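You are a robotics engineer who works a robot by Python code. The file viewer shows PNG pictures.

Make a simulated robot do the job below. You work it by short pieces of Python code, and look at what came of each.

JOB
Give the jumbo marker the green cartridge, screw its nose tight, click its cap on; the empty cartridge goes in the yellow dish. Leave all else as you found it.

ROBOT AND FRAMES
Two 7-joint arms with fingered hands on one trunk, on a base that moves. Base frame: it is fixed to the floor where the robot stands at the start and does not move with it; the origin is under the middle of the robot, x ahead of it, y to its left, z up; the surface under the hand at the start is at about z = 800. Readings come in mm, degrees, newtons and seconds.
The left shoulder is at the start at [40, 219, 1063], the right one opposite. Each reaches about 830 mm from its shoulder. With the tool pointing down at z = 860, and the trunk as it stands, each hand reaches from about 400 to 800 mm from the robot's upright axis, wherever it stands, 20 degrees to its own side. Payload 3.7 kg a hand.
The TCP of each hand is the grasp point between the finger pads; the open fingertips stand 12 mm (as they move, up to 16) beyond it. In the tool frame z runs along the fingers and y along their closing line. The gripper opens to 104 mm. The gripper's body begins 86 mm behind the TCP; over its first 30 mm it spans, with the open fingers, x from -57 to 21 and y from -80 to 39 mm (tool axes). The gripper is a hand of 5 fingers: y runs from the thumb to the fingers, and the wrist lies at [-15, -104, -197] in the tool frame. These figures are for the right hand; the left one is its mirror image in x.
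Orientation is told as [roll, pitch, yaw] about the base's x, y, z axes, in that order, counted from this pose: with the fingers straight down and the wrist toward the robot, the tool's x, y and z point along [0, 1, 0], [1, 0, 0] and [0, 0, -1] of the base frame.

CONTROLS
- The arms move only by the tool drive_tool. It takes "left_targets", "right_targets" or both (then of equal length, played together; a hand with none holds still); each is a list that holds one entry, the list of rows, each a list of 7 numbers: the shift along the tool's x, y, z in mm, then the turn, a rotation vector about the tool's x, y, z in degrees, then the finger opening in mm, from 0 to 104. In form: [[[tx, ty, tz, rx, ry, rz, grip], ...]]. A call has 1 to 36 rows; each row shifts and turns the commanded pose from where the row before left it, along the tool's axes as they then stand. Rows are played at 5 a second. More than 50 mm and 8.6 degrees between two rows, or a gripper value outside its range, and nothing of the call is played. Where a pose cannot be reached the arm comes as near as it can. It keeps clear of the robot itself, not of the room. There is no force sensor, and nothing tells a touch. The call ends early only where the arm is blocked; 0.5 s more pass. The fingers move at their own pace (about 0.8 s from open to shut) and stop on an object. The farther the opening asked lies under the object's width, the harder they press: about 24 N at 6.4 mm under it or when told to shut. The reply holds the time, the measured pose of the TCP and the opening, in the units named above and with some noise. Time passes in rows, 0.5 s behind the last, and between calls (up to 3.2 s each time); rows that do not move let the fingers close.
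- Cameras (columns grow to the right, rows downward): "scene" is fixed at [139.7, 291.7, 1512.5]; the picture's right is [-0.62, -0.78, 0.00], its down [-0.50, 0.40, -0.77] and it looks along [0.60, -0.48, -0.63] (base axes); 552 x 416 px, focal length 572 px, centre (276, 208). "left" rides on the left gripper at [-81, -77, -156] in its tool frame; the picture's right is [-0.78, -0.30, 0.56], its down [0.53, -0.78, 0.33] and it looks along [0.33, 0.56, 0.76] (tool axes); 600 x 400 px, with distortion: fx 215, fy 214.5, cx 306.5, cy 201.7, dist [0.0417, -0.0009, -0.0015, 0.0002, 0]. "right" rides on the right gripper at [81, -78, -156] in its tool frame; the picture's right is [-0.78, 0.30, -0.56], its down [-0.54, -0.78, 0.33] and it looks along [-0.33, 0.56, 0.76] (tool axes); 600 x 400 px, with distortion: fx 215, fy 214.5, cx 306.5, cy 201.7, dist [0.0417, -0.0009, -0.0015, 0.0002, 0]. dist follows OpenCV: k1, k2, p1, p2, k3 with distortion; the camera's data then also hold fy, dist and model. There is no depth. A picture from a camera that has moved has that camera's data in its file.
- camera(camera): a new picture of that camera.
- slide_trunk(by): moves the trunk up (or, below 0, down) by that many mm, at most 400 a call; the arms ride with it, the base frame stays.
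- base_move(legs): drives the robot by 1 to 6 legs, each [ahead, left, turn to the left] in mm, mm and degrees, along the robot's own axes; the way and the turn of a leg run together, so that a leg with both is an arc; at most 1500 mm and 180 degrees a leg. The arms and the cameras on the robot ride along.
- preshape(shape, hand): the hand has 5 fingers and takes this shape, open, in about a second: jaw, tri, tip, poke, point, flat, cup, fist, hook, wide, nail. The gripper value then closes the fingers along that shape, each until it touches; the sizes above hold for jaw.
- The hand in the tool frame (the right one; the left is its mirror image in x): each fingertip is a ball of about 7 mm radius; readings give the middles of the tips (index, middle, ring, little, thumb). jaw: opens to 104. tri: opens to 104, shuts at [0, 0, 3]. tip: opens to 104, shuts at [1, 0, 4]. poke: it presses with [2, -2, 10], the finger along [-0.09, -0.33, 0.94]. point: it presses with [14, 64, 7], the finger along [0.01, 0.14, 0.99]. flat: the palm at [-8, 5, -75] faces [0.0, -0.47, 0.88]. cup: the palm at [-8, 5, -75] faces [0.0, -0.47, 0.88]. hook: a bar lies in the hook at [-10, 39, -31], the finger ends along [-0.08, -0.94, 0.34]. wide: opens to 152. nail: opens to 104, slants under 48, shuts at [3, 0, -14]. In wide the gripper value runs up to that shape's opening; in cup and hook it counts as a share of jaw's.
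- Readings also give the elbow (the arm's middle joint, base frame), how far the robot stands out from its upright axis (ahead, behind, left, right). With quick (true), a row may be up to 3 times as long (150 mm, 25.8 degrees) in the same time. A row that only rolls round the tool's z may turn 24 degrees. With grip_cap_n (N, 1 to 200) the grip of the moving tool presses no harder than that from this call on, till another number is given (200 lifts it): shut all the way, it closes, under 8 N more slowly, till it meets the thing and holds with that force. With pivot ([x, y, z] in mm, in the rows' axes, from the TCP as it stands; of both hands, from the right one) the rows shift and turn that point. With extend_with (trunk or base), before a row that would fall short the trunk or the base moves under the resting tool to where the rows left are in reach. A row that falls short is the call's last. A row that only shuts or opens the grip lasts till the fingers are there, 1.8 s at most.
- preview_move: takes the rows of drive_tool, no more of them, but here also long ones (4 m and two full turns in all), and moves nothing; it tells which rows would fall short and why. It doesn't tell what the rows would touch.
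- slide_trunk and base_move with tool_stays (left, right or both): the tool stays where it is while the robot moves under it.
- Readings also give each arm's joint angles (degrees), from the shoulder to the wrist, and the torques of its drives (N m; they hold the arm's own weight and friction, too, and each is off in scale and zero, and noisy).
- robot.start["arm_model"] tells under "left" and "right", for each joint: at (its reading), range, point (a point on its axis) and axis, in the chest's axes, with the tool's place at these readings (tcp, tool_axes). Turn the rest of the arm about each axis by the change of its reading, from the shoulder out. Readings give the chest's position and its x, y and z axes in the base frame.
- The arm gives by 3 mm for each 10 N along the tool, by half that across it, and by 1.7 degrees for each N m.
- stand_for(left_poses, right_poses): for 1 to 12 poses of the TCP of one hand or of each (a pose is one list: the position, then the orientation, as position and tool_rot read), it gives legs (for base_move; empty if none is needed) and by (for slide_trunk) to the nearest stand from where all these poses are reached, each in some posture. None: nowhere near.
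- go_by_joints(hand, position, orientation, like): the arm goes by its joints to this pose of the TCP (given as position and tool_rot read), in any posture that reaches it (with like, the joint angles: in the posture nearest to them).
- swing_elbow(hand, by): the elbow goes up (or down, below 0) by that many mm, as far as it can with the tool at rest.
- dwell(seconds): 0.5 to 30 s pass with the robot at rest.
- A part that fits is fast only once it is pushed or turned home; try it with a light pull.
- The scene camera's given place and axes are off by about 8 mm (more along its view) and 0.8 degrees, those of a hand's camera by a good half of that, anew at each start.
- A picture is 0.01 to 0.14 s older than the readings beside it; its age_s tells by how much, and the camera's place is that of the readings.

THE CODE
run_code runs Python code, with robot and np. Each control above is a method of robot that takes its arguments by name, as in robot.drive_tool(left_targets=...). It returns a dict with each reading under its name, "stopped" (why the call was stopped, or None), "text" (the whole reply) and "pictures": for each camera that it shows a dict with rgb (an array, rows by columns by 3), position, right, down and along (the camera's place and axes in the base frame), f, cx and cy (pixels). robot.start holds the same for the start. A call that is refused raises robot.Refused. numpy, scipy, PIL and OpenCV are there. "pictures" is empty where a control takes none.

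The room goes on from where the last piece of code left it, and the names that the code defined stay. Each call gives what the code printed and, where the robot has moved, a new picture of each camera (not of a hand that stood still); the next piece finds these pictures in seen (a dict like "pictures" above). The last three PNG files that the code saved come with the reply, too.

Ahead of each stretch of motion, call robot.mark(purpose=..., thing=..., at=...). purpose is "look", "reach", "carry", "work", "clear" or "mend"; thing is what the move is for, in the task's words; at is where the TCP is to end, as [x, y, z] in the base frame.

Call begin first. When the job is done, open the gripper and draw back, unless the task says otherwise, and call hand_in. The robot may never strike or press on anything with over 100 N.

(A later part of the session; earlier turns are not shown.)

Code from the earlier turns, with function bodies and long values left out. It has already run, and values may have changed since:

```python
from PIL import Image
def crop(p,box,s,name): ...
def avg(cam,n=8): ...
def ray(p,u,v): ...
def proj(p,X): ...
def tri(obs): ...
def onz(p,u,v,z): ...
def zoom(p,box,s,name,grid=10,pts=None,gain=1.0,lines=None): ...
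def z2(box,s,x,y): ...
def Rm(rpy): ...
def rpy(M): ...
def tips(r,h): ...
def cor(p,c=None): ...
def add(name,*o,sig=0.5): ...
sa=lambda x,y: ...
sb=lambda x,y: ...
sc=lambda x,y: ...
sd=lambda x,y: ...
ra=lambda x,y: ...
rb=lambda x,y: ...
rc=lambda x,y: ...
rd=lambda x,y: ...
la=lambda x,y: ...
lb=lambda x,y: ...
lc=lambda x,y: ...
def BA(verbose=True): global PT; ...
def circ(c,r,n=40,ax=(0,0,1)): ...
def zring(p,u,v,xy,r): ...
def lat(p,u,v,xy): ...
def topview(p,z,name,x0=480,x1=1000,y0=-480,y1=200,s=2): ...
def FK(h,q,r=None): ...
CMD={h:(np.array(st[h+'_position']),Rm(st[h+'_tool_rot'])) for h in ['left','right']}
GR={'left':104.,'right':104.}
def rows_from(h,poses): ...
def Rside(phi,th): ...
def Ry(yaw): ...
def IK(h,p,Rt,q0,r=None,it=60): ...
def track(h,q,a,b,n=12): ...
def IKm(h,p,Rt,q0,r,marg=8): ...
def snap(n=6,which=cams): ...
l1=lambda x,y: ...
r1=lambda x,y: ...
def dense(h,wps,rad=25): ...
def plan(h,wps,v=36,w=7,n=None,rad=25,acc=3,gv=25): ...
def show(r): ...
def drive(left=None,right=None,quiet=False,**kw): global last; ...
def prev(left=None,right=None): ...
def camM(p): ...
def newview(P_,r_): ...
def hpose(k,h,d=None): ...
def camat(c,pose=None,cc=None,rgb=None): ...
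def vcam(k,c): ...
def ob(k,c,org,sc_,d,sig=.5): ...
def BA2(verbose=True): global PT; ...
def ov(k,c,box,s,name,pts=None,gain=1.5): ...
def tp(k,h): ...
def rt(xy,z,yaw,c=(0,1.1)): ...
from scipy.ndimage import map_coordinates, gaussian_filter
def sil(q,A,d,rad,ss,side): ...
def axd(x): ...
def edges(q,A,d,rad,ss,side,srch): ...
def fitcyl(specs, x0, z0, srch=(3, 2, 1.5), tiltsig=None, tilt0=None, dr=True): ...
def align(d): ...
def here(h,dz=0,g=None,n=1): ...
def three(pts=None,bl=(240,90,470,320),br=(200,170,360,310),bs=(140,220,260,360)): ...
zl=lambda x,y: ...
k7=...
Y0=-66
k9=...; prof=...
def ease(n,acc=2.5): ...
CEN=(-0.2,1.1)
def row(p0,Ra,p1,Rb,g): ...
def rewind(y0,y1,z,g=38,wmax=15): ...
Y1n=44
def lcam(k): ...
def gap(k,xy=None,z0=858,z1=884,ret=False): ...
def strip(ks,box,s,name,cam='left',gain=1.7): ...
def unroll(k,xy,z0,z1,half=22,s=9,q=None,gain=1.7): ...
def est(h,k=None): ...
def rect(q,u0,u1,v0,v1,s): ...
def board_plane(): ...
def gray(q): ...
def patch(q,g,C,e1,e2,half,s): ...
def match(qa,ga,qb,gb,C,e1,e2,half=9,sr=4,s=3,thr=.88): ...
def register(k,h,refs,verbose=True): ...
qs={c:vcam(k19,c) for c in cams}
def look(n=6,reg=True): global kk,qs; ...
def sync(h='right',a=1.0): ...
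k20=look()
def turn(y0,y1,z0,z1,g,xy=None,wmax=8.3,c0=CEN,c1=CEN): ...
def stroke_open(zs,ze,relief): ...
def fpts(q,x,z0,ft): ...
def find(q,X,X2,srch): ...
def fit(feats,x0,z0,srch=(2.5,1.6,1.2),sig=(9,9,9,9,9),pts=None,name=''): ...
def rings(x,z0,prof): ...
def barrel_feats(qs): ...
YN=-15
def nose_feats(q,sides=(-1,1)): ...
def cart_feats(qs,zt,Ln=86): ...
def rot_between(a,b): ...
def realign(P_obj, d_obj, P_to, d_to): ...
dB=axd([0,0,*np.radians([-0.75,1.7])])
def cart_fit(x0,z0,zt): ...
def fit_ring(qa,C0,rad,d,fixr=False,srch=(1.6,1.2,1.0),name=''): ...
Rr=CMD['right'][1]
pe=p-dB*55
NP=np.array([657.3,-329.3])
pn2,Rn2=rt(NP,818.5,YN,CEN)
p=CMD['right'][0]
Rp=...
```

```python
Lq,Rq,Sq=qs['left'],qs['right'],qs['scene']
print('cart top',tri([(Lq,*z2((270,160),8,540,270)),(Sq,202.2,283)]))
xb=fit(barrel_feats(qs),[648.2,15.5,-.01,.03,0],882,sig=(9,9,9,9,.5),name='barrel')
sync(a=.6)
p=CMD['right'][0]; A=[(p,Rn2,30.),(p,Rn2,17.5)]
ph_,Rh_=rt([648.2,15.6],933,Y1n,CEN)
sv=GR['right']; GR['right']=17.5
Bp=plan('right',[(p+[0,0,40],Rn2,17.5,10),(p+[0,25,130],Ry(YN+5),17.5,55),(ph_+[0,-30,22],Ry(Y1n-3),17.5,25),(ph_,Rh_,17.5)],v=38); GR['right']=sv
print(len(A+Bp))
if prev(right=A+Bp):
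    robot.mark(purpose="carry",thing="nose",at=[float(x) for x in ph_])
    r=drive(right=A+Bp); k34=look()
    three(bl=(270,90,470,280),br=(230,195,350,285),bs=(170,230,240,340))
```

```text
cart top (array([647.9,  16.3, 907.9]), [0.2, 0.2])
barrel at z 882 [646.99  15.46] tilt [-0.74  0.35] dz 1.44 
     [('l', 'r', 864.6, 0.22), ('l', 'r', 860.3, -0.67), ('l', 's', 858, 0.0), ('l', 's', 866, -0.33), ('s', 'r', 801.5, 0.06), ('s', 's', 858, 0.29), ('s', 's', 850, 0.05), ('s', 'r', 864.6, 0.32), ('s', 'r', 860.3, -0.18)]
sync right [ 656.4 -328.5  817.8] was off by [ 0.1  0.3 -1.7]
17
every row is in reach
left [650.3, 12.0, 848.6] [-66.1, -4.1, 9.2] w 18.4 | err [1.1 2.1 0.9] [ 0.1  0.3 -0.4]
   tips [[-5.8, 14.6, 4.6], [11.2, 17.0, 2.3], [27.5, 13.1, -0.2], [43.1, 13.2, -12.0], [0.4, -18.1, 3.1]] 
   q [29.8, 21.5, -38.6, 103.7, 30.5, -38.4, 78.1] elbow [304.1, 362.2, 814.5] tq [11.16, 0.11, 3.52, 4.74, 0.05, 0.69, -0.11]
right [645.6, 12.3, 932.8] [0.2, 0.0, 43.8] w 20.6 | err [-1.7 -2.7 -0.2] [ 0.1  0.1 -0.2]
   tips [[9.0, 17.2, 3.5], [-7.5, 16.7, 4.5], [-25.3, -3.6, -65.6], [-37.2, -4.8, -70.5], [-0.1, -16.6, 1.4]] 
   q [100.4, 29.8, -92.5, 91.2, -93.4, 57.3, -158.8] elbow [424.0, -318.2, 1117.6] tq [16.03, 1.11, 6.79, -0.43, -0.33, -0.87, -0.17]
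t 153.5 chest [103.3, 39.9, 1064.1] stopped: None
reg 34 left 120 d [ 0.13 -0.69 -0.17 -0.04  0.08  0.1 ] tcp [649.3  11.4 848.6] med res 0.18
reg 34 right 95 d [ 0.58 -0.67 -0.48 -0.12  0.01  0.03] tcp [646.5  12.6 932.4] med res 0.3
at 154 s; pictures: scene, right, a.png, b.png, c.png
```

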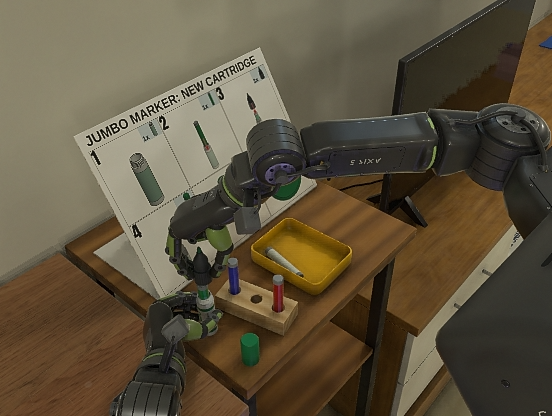

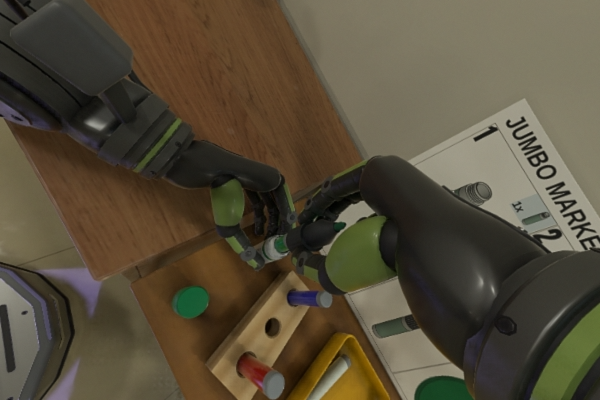

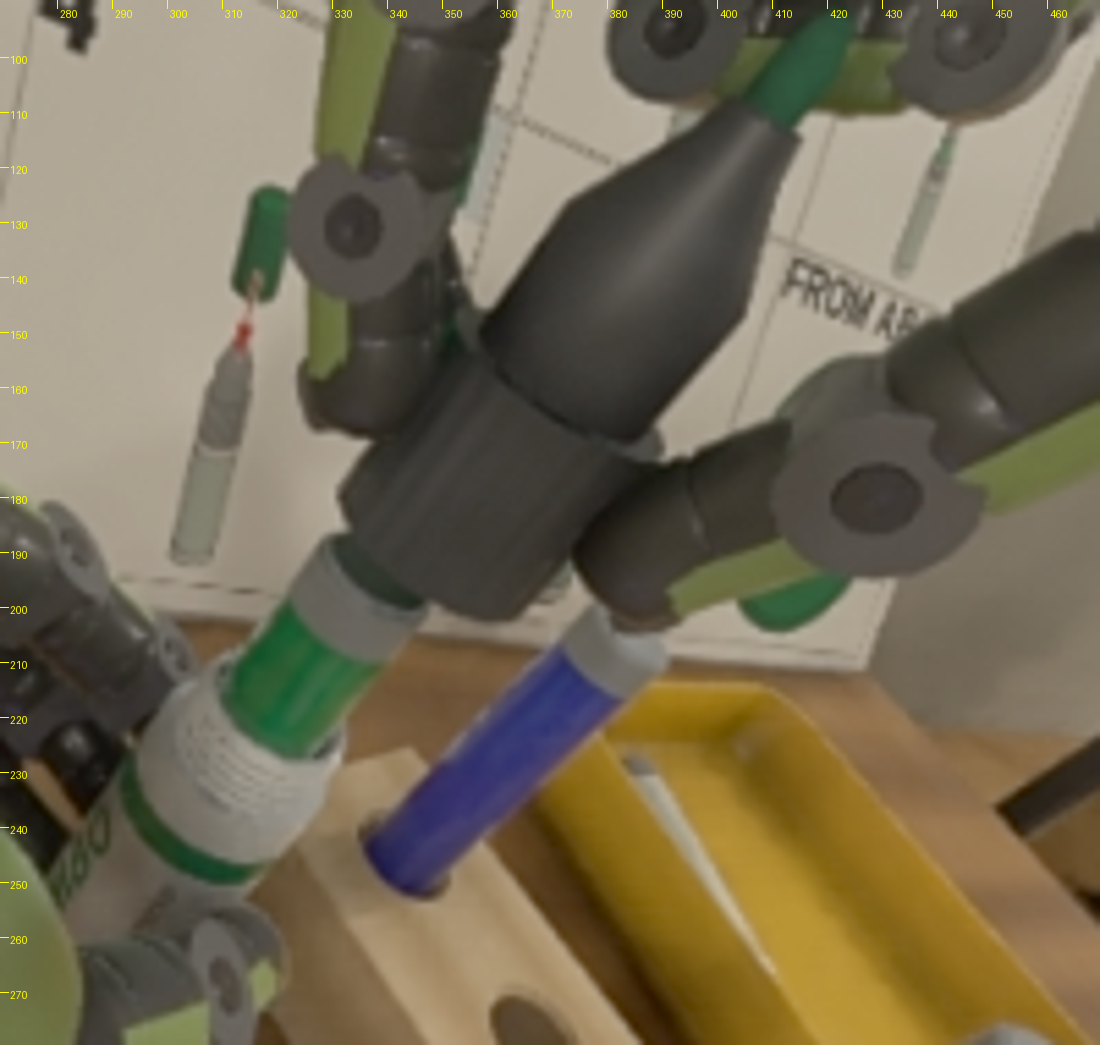

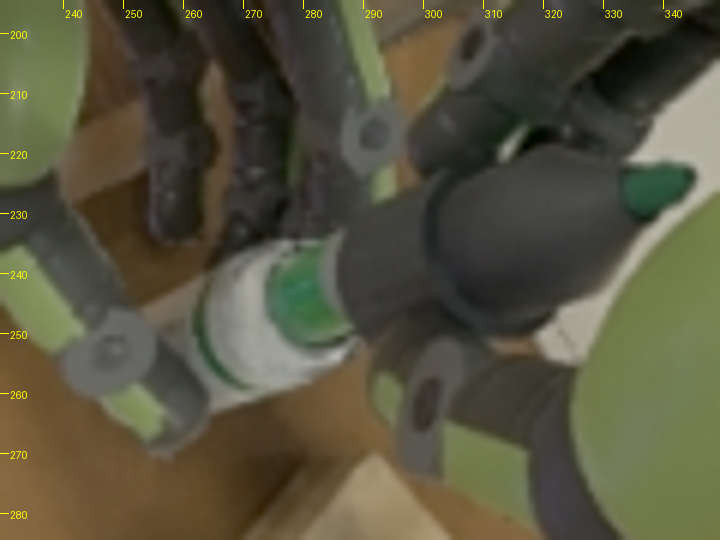

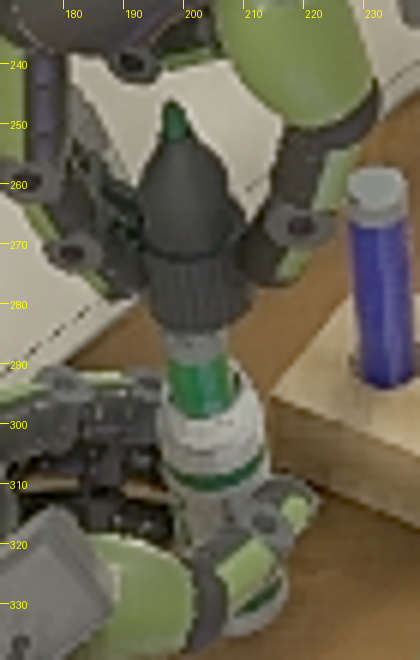

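```python
Lq,Rq,Sq=qs['left'],qs['right'],qs['scene']
nb=tri([(Lq,*z2((270,90),5.5,776,106)),(Rq,*z2((230,195),6,645,192)),(Sq,*z2((170,230),6,175,133))]); print('cone top',nb)
print('nib',tri([(Lq,*z2((270,90),5.5,848,-2)),(Rq,*z2((230,195),6,690,178)),(Sq,*z2((170,230),6,172,102))]))
a=fit_ring([(Lq,-85,85),(Rq,-80,60),(Sq,-80,80)],[647.2,14,914.5],13,np.array([0,0,1.]),fixr=True,srch=(2.5,1.6,1.2),name='nose bottom')
b=fit_ring([(Lq,-70,70),(Rq,-80,80),(Sq,-70,70)],[648,15.4,864.8],13,dB,fixr=True,name='stripe top')
c=fit_ring([(Lq,-70,70),(Rq,-70,70),(Sq,-60,60)],[648,15.6,882.4],8.2,dB,fixr=True,name='mouth')
print('barrel foot',fit([(Sq,('ring',13,801.5,-10,70))],[649.5,13.3,0,0,0],801.5,sig=(9,9,.01,.01,.01))[:2])
pts=np.vstack([circ(a[:3],13),circ(b[:3],13),circ(c[:3],8.2),nb[0][None]])
ov(kk,'left',(280,95,430,260),7,'a.png',pts); ov(kk,'right',(250,210,350,275),10,'b.png',pts)
```

```text
cone top (array([648.6,  14.2, 969.4]), [0.5, 0.6, 0.9])
nib (array([649. ,  14.2, 978.2]), [0.5, 0.8, 0.4])
nose bottom [647.73  13.19 914.77  13.  ] rms 0.33
stripe top [648.82  14.58 864.65  13.  ] rms 0.33
mouth [647.24  16.13 882.53   8.2 ] rms 0.32
 at z 801.5 [651.2   20.17] tilt [-0. -0.] dz 0.0 
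     [('s', 'r', 801.5, 0.16)]
barrel foot [651.19738714  20.17086905]
at 154 s; pictures: a.png, b.png
```

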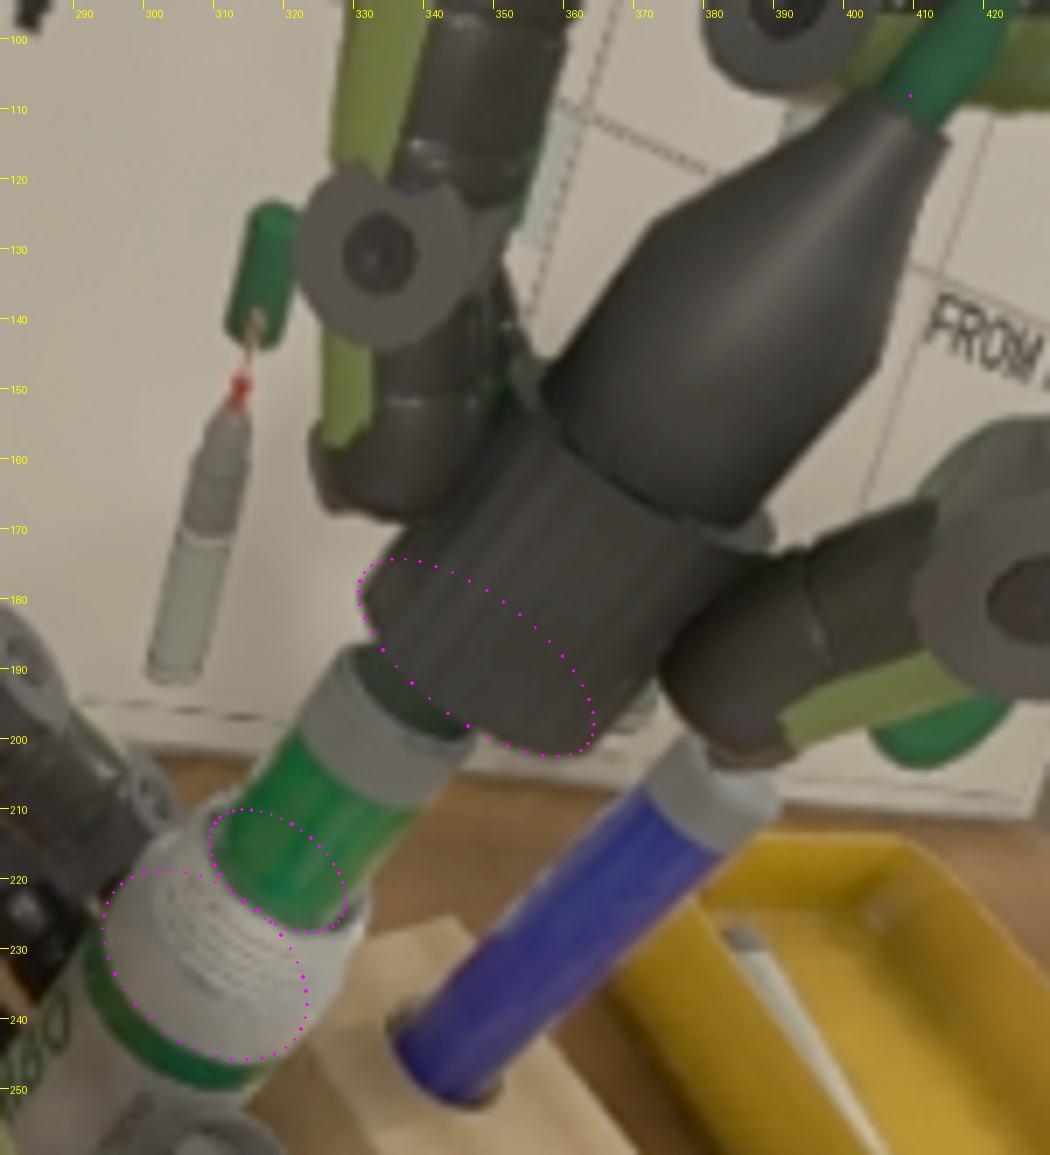

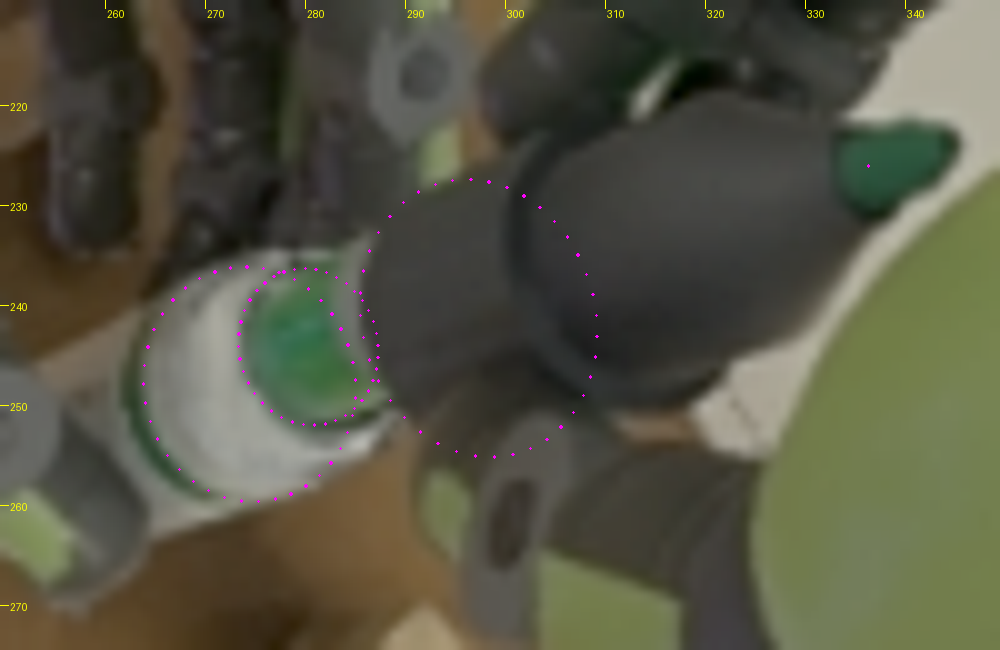

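```python
sync()
p=CMD['right'][0]; Rr=CMD['right'][1]; sh=np.array([.6,2.4,0])
Rp=plan('right',[(p+sh+[0,0,-6],Rr,17.5,3),(p+sh+[0,0,-29],Rr,17.5)],v=7)
robot.mark(purpose="carry",thing="nose",at=[float(x) for x in Rp[-1][0]])
r=drive(right=Rp); k35=look()
Lq,Rq,Sq=qs['left'],qs['right'],qs['scene']
a=fit_ring([(Lq,-85,85),(Rq,-80,40),(Sq,-80,80)],[648.2,15.5,885.5],13,np.array([0,0,1.]),fixr=True,srch=(2.,1.6,1.2),name='nose bottom')
b=fit_ring([(Lq,-70,70),(Rq,-80,80),(Sq,-70,70)],[648.5,15,864.8],13,dB,fixr=True,name='stripe top')
pts=np.vstack([circ(a[:3],13),circ(b[:3],13)])
ov(kk,'left',(280,130,400,265),8,'a.png',pts); ov(kk,'right',(250,210,350,275),10,'b.png',pts)
```

```text
sync right [646.5  12.6 932.4] was off by [-0.8 -2.4 -0.6]
left [650.6, 12.1, 848.5] [-66.1, -4.1, 9.2] w 18.4 | err [1.4 2.2 0.8] [ 0.1  0.3 -0.4]
   tips [[-5.8, 14.6, 4.6], [11.2, 17.0, 2.3], [27.5, 13.1, -0.2], [43.1, 13.2, -12.0], [0.4, -18.1, 3.1]] 
   q [29.8, 21.5, -38.6, 103.6, 30.5, -38.4, 78.1] elbow [304.1, 362.2, 814.5] tq [10.92, -0.04, 3.49, 5.05, -0.02, 0.57, -0.19]
right [649.0, 15.5, 907.0] [0.2, 0.1, 43.8] w 21.5 | err [1.9 0.5 3.6] [ 0.1  0.2 -0.2]
   tips [[9.0, 17.2, 3.5], [-9.6, 17.0, 3.8], [-25.3, -3.6, -65.6], [-37.2, -4.8, -70.5], [-0.8, -16.5, 1.2]] 
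   q [97.8, 29.1, -93.8, 91.1, -96.2, 54.9, -157.8] elbow [433.0, -319.6, 1100.1] tq [16.12, 0.93, 6.59, -0.36, -0.42, -0.95, -0.09]
t 155.1 chest [103.4, 39.9, 1064.1] stopped: None
reg 35 left 92 d [-0.02 -0.78  0.01 -0.04  0.09  0.11] tcp [649.5  11.5 848.5] med res 0.27
reg 35 right 66 d [ 0.33 -0.44 -0.07 -0.03 -0.04  0.03] tcp [649.   16.8 905.9] med res 0.35
nose bottom [652.42  14.35 883.1   13.  ] rms 0.78
stripe top [649.57  15.06 864.69  13.  ] rms 0.32
at 155 s; pictures: scene, right, a.png, b.png
```

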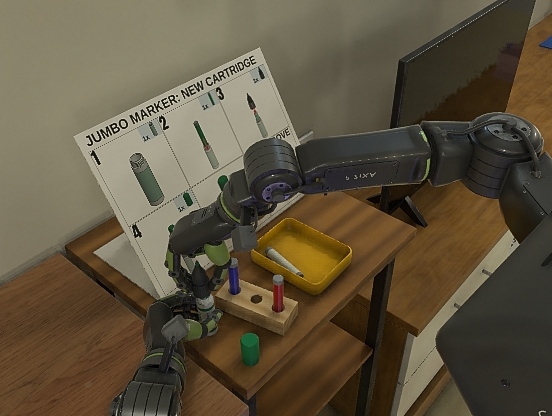

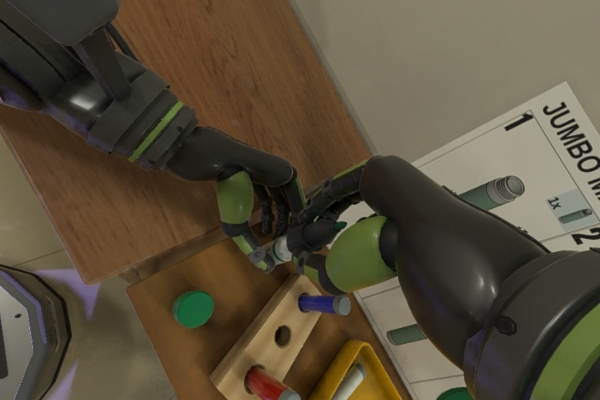

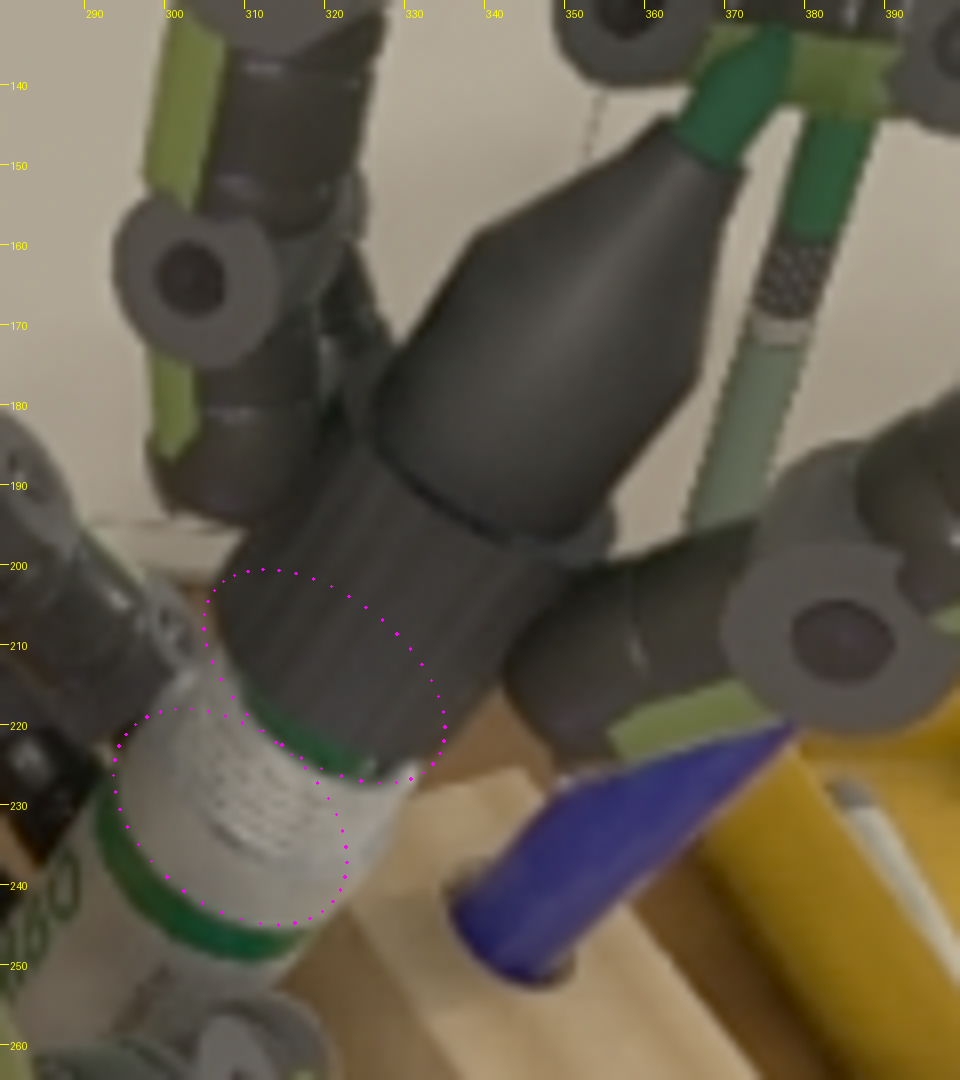

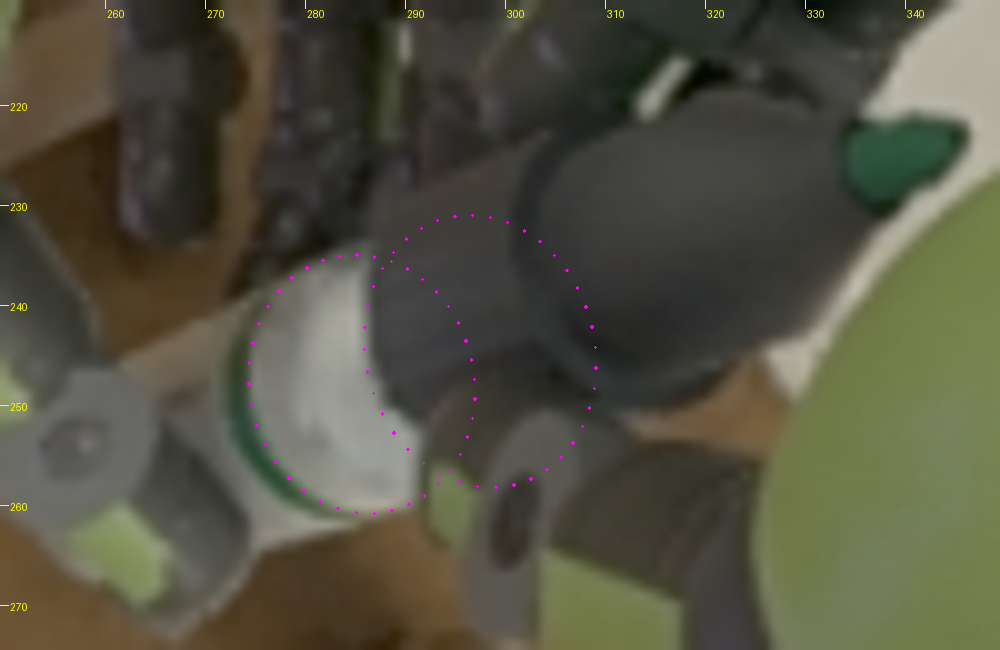

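```python
sync()
p=CMD['right'][0]; Rr=CMD['right'][1]; sh=np.array([-1.7,-1.7,0])
Rp=[(p+sh*.7+[0,0,-.5],Rr,17.5)]+[(p+sh+[0,0,-z],Rr,17.5) for z in (2,4,6,8,9.5)]
robot.mark(purpose="carry",thing="nose",at=[float(x) for x in Rp[-1][0]])
r=drive(right=Rp); k36=look()
Lq,Rq,Sq=qs['left'],qs['right'],qs['scene']
def nose_state(z0=880):
    Lq,Rq,Sq=qs['left'],qs['right'],qs['scene']
    a=fit_ring([(Lq,-85,85),(Rq,-70,40),(Sq,-70,70)],[648.5,15.3,z0],13,np.array([0,0,1.]),fixr=True,srch=(2.,1.6,1.2),name='nose bottom')
    b=fit_ring([(Lq,-70,70),(Rq,-70,70),(Sq,-70,70)],[648.8,14.8,864.8],13,dB,fixr=True,name='stripe top')
    return a,b
a,b=nose_state()
pts=np.vstack([circ(a[:3],13),circ(b[:3],13)])
ov(kk,'right',(250,210,350,275),10,'b.png',pts)
def ur(k): return unroll(k,np.array([648.8,14.8]),835,955,half=18,s=9,q=vcam(k,'left'))
Image.fromarray(np.hstack([ur(k) for k in (k7,k20,k35,k36)])).save('a.png')
```

```text
sync right [649.   16.8 905.9] was off by [1.9 1.9 2.4]
left [650.2, 12.0, 848.6] [-66.1, -4.1, 9.2] w 18.4 | err [1.  2.1 0.9] [ 0.1  0.3 -0.4]
   tips [[-5.8, 14.6, 4.6], [11.2, 17.0, 2.3], [27.5, 13.1, -0.2], [43.1, 13.2, -12.0], [0.4, -18.1, 3.1]] 
   q [29.8, 21.5, -38.6, 103.7, 30.5, -38.4, 78.1] elbow [304.1, 362.2, 814.5] tq [10.61, -0.15, 3.88, 4.78, -0.12, 0.73, -0.12]
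right [646.7, 14.0, 896.3] [0.2, 0.0, 43.8] w 21.5 | err [-0.6 -1.1 -0.1] [ 0.1  0.1 -0.2]
   tips [[9.0, 17.2, 3.5], [-9.6, 17.0, 3.8], [-25.3, -3.6, -65.6], [-37.2, -4.8, -70.5], [-0.8, -16.5, 1.2]] 
   q [97.0, 29.7, -94.3, 92.1, -97.5, 54.0, -157.0] elbow [422.9, -319.7, 1099.9] tq [16.05, 1.51, 6.74, 0.05, -0.17, -0.72, -0.11]
t 156.5 chest [103.3, 40.0, 1064.1] stopped: None
reg 36 left 82 d [ 0.01 -0.84 -0.26 -0.05  0.07  0.13] tcp [649.1  11.3 848.6] med res 0.23
reg 36 right 53 d [ 0.12 -0.23 -0.05 -0.09 -0.04  0.03] tcp [646.6  15.3 896.3] med res 0.35
nose bottom [648.21  15.1  878.45  13.  ] rms 0.43
stripe top [648.66  15.09 864.82  13.  ] rms 0.39
at 156 s; pictures: scene, right, b.png, a.png
```

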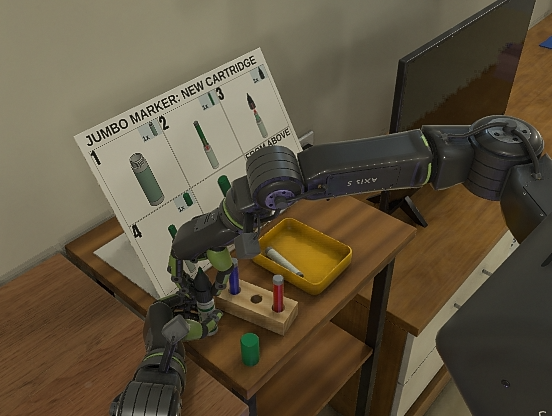

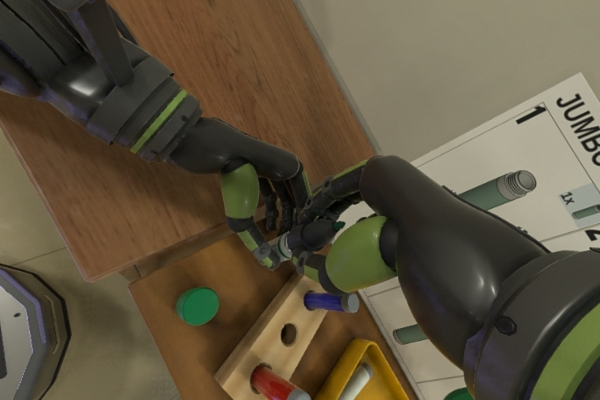

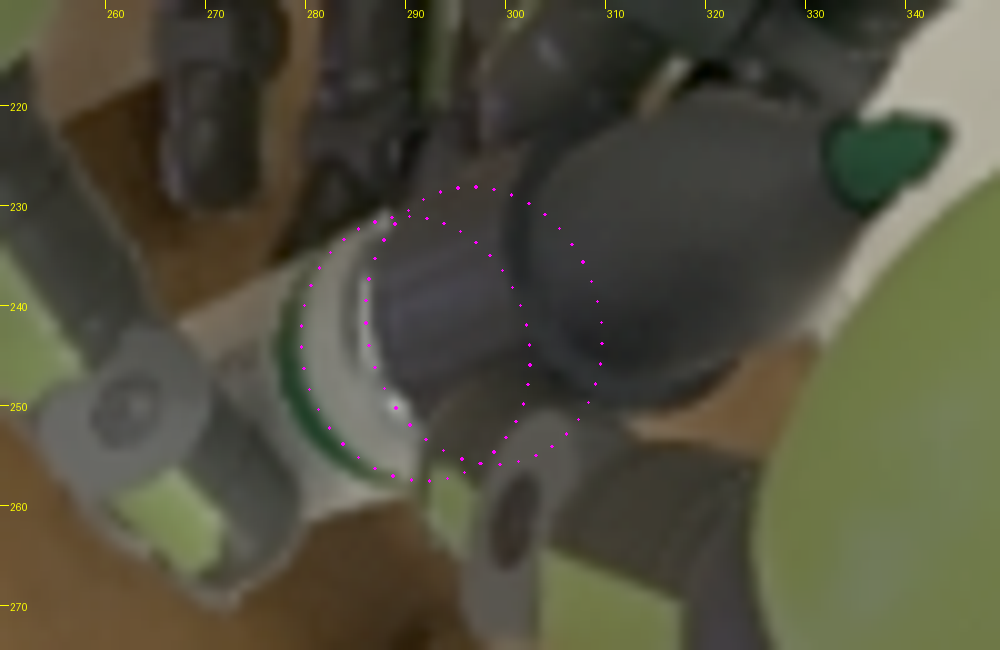

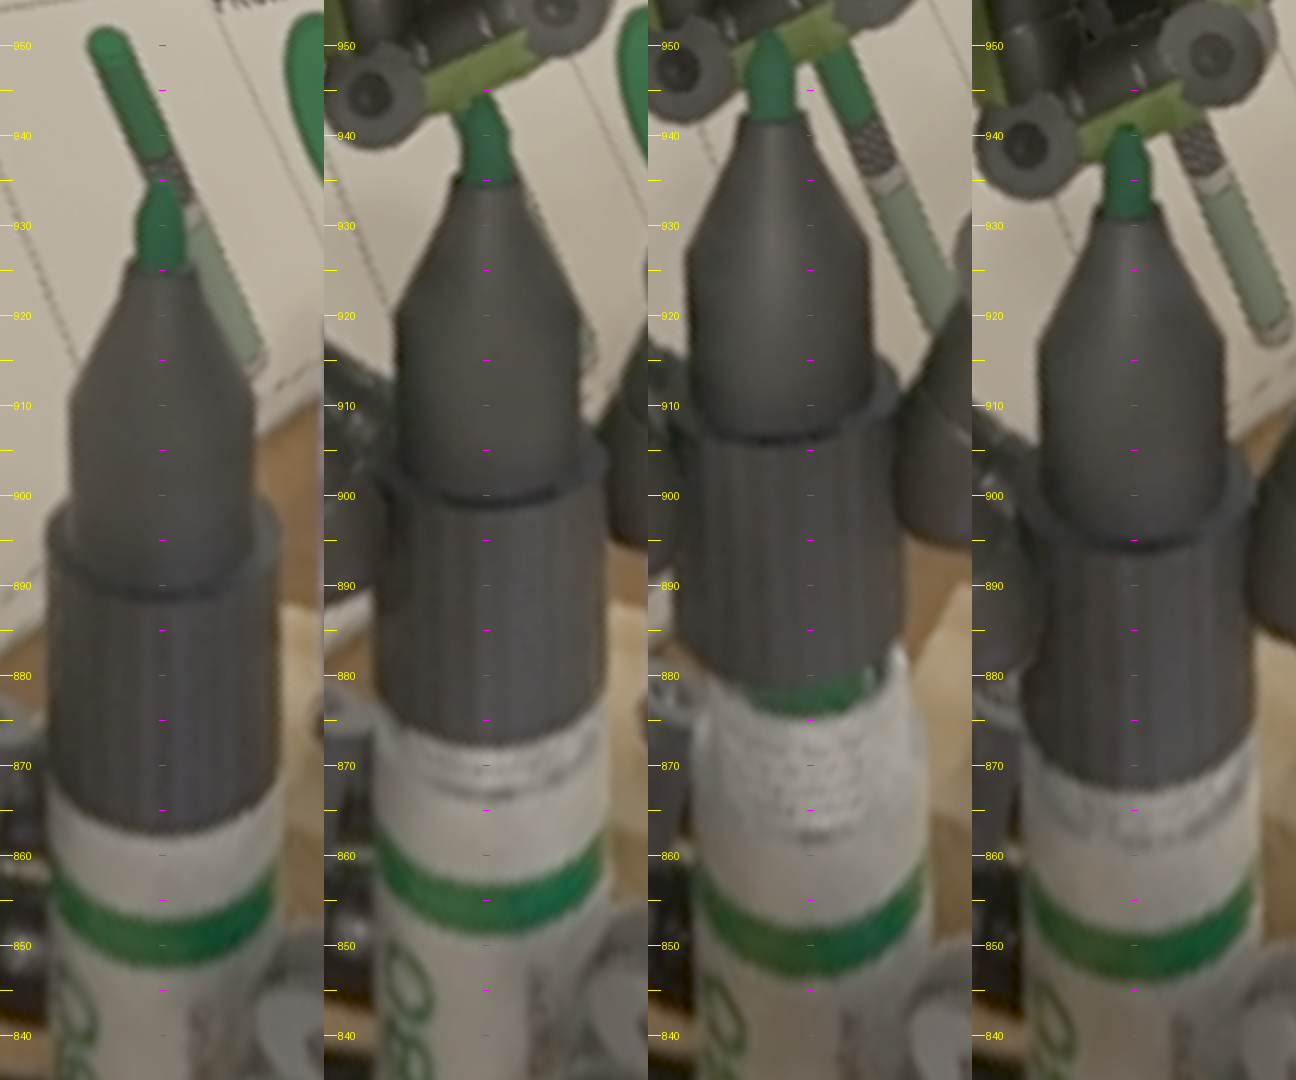

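```python
NK=np.array([648.5,14.8]); z0=CMD['right'][0][2]
C0=(-1.0,1.0)
Rp=[(*rt(NK,z0-1.2,Y1n,C0),17.5)]+turn(Y1n,Y0,z0-1.2,z0-2.4,17.5,c0=C0,c1=(-.6,1.1))
robot.mark(purpose="work",thing="nose",at=[float(x) for x in Rp[-1][0]])
r=drive(right=Rp); k37=look()
def gap2(k,an=(-35,5)):
    q=vcam(k,'left'); xy=np.array([648.8,14.8]); zs=np.arange(858,886,.05); w=q['position'][:2]-xy; a0=np.arctan2(w[1],w[0]); pr=0
    A_=np.radians(np.arange(5,45,4))
    for a in A_:
        X=np.c_[np.full_like(zs,xy[0]+13*np.cos(a0+a)),np.full_like(zs,xy[1]+13*np.sin(a0+a)),zs]; uv=proj(q,X)
        pr=pr+map_coordinates(q['rgb'][...,0].astype(float),[uv[:,1],uv[:,0]],order=3)/len(A_)
    g=np.gradient(gaussian_filter(pr,6)); i=np.argmax(g*(zs<870)); j=np.argmin(g*(zs>zs[i]+1)); return round(float(zs[j]-zs[i]),2)
print([(k,gap2(k)) for k in (k7,k9,k20,k36,k37)])
Image.fromarray(np.hstack([ur(k) for k in (k9,k36,k37)])).save('a.png')
ov(kk,'right',(240,200,360,290),8,'b.png')
```

```text
left [649.1, 12.5, 847.3] [-66.2, -4.1, 9.3] w 17.9 | err [-0.1  2.6 -0.4] [-0.   0.3 -0.3]
   tips [[-5.0, 13.5, 4.7], [11.2, 17.1, 4.6], [27.9, 13.7, 0.1], [43.1, 13.2, -12.0], [0.3, -19.0, 2.1]] 
   q [30.1, 21.5, -38.5, 104.0, 30.5, -39.0, 78.2] elbow [303.1, 363.5, 811.4] tq [11.86, 0.14, 4.72, 4.86, -0.15, 0.99, -0.12]
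right [647.2, 15.4, 894.7] [-0.1, -0.1, -66.2] w 21.4 | err [-1.4 -0.6  0.7] [-0.1  0.1 -0.2]
   tips [[9.0, 17.2, 3.5], [-9.6, 17.0, 3.8], [-25.3, -3.6, -65.6], [-37.2, -4.8, -70.5], [-0.1, -16.9, 2.0]] 
   q [102.4, -1.3, -103.5, 66.8, -101.2, 107.2, -50.6] elbow [452.4, -151.7, 1126.2] tq [14.12, 2.28, 3.28, -1.16, -0.2, 0.3, -0.21]
t 160.1 chest [104.0, 40.5, 1062.0] stopped: None
reg 37 left 80 d [ 0.47 -0.58 -0.86 -0.1  -0.06  0.15] tcp [649.1  11.6 848.2] med res 0.37
reg 37 right 81 d [ 0.16  0.27 -0.16 -0.07 -0.03  0.05] tcp [648.2  17.3 894.9] med res 0.32
[(7, 7.95), (9, 7.95), (20, 13.5), (36, 13.9), (37, 13.6)]
at 160 s; pictures: scene, right, a.png, b.png
```

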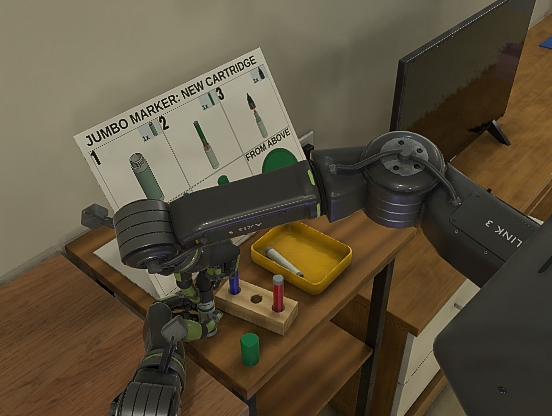

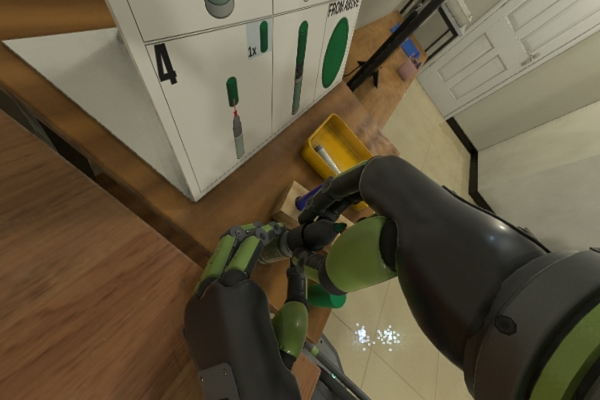

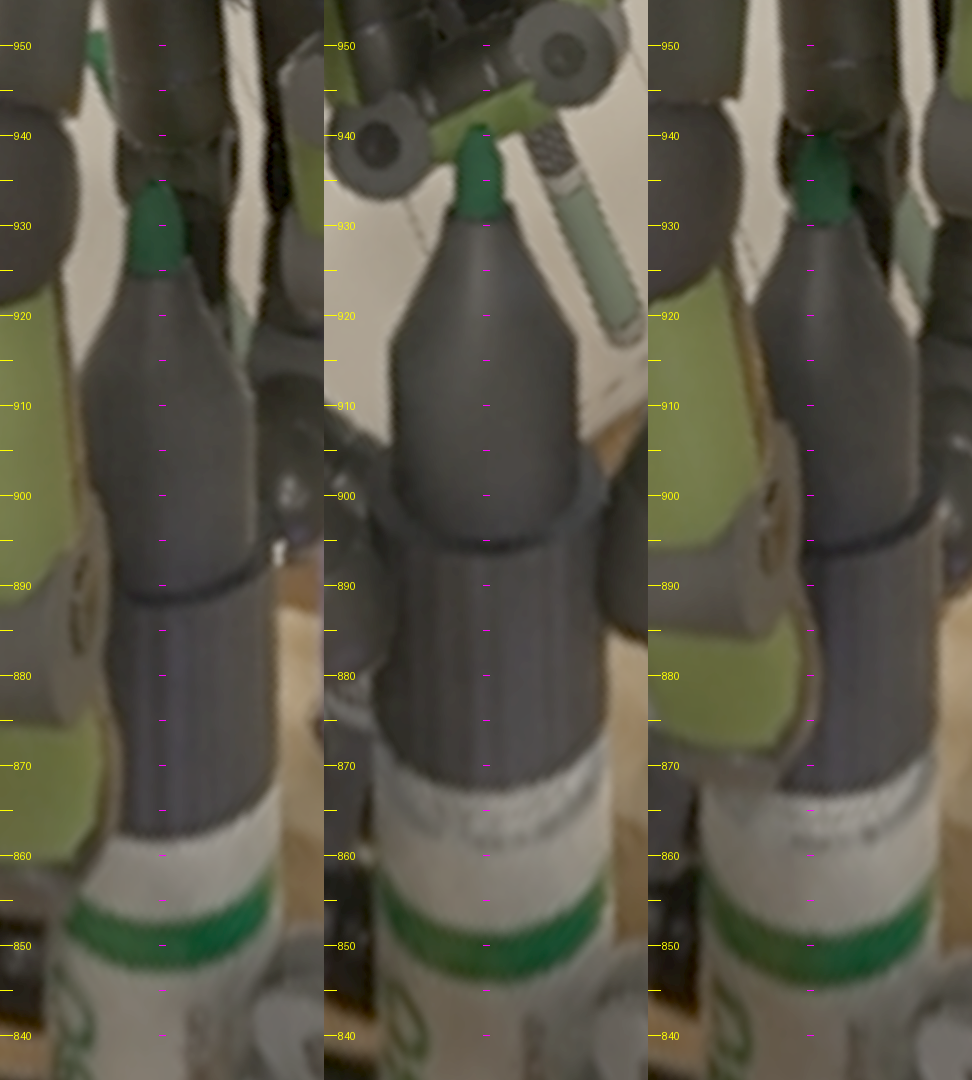

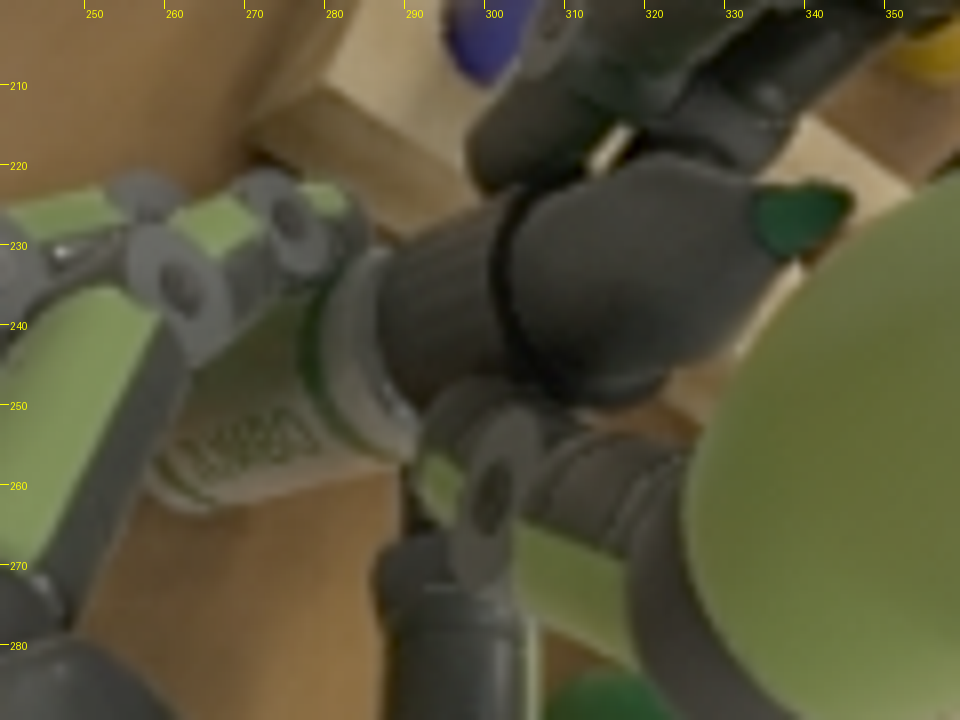

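```python
def stroke_close(zs,ze,g=17.5,y0=Y1n,y1=Y0,relief=1.0,wmax=8.3):
    yc=float(rpy(CMD['right'][1])[2])
    sv=CMD['right']; CMD['right']=(sv[0]+[0,0,relief],sv[1]); Rp=rewind(yc,y0,zs,g=36); CMD['right']=sv
    Rp+=[(Rp[-1][0],Rp[-1][1],float(g))]+turn(y0,y1,zs,ze,g,wmax=wmax)
    robot.mark(purpose="work",thing="nose",at=[float(x) for x in Rp[-1][0]])
    return drive(right=Rp)
NK=np.array([648.8,14.2])
r=stroke_close(896.5,894.5); k38=look()
print([(k,gap2(k)) for k in (k9,k36,k37,k38)])
Image.fromarray(np.hstack([ur(k) for k in (k9,k37,k38)])).save('a.png')
```

```text
left [649.0, 12.4, 847.1] [-66.1, -4.1, 9.3] w 18.7 | err [-0.2  2.5 -0.6] [ 0.1  0.3 -0.3]
   tips [[-6.3, 15.0, 4.9], [9.8, 16.8, 2.6], [26.5, 13.7, -0.2], [43.1, 13.2, -12.0], [-0.1, -17.6, 3.0]] 
   q [30.1, 21.5, -38.5, 104.1, 30.5, -39.1, 78.3] elbow [304.5, 362.3, 811.8] tq [11.9, 0.77, 5.16, 5.23, -0.2, 1.27, -0.08]
right [646.8, 16.1, 895.1] [-0.2, -0.1, -66.3] w 20.3 | err [-1.7  0.8  0.6] [-0.2  0.1 -0.3]
   tips [[9.3, 16.9, 4.9], [-9.2, 16.2, 3.5], [-25.3, -3.6, -65.6], [-37.2, -4.8, -70.5], [-0.1, -16.9, 2.0]] 
   q [103.0, -1.3, -104.0, 67.0, -100.3, 107.0, -50.5] elbow [451.2, -150.9, 1127.3] tq [15.15, 2.3, 3.42, -1.34, -0.14, 0.63, -0.22]
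t 167.0 chest [104.6, 39.8, 1061.0] stopped: None
reg 38 left 84 d [ 0.42 -0.28 -0.59 -0.09 -0.04  0.11] tcp [649.   11.6 848. ] med res 0.34
reg 38 right 83 d [ 0.    0.01  0.03  0.03 -0.03  0.02] tcp [647.6  16.8 895.4] med res 0.34
[(9, 7.95), (36, 13.9), (37, 13.6), (38, 12.95)]
at 167 s; pictures: scene, a.png
```

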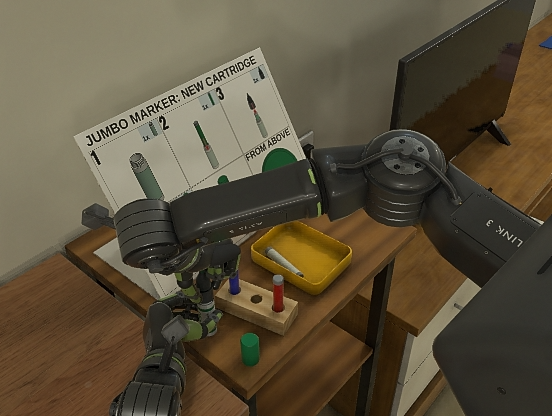

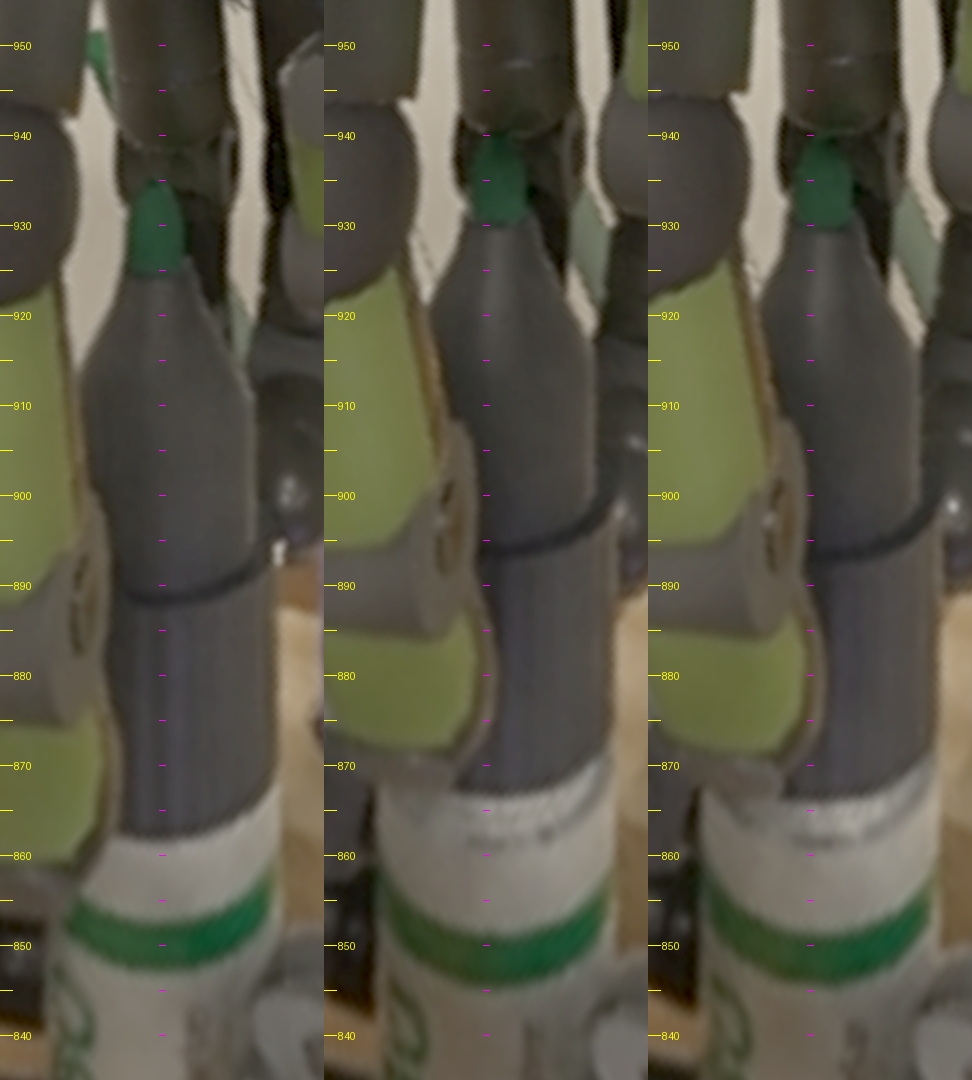

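```python
ks=[k38]
def stroke_close(zs,ze,g=17.5,y0=Y1n,y1=Y0,relief=1.0,wmax=8.3):
    yc=float(rpy(CMD['right'][1])[2])
    sv=CMD['right']; CMD['right']=(sv[0]+[0,0,relief],sv[1]); Rp=rewind(yc,y0,zs,g=36); CMD['right']=sv
    Rp+=[(Rp[-1][0],Rp[-1][1],float(g))]+turn(y0,y1,zs,ze,g,wmax=wmax)
    robot.mark(purpose="work",thing="nose",at=[float(x) for x in Rp[-1][0]])
    r=drive(right=Rp,quiet=True); k=look(); ks.append(k)
    print('gap',gap2(k),'err',(hpose(k,'right')[0]-CMD['right'][0]).round(1),'yaw',r['right_tool_rot'][2],'R',[r['right_fingertips'][i] for i in (0,1,4)],'L',[r['left_fingertips'][i] for i in (0,1,2,4)],r['right_joint torques'])
    return gap2(k)
gp=12.95
for zs in (896,895.5,895):
    g2=stroke_close(zs,zs-1.5)
    if not 0.2<gp-g2<1.3: print('unexpected'); break
    gp=g2
Image.fromarray(np.hstack([ur(k) for k in ks[-4:]])).save('a.png')
```

```text
reg 39 left 87 d [-0.6  -0.52  0.07 -0.04  0.    0.12] tcp [649.2  11.2 848.1] med res 0.32
reg 39 right 81 d [ 0.15  0.1   0.21 -0.01 -0.01 -0.  ] tcp [646.6  15.4 894.6] med res 0.32
gap 12.15 err [-2.   0.1  0.1] yaw -66.2 R [[9.3, 16.9, 4.9], [-9.2, 16.2, 3.5], [-0.1, -16.9, 2.0]] L [[-5.5, 14.7, 3.7], [9.8, 16.8, 2.6], [26.5, 13.7, -0.2], [-0.5, -19.1, 3.4]] [16.67, 3.31, 3.54, -1.65, -0.7, 0.84, -0.18]
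reg 40 left 90 d [-0.97 -0.97 -0.05 -0.07 -0.01  0.07] tcp [649.1  10.9 848. ] med res 0.33
reg 40 right 80 d [ 0.14  0.33  0.01 -0.05 -0.02  0.1 ] tcp [646.2  15.  894.8] med res 0.3
gap 11.85 err [-2.4 -0.3  0.8] yaw -66.4 R [[7.6, 18.6, 3.9], [-8.9, 16.2, 3.1], [0.6, -16.3, 2.2]] L [[-5.3, 14.1, 2.8], [11.4, 15.9, 2.7], [26.5, 13.7, -0.2], [-0.7, -18.7, 3.6]] [16.54, 3.39, 3.3, -2.22, -0.71, 1.18, -0.1]
reg 41 left 87 d [ 0.12 -1.38 -0.55  0.02  0.05  0.09] tcp [648.9  10.3 848.3] med res 0.31
reg 41 right 83 d [ 0.16  0.56 -0.52  0.01 -0.02  0.01] tcp [646.1  15.1 894.4] med res 0.33
gap 11.45 err [-2.4 -0.2  0.9] yaw -66.0 R [[9.0, 18.0, 2.7], [-8.7, 16.8, 3.1], [-0.1, -15.4, 2.1]] L [[-5.3, 14.1, 2.8], [11.4, 15.9, 2.7], [27.5, 13.9, 0.1], [-0.7, -18.7, 3.6]] [15.28, 3.18, 2.14, -1.8, -0.55, 1.19, -0.14]
at 188 s; pictures: scene, a.png
```

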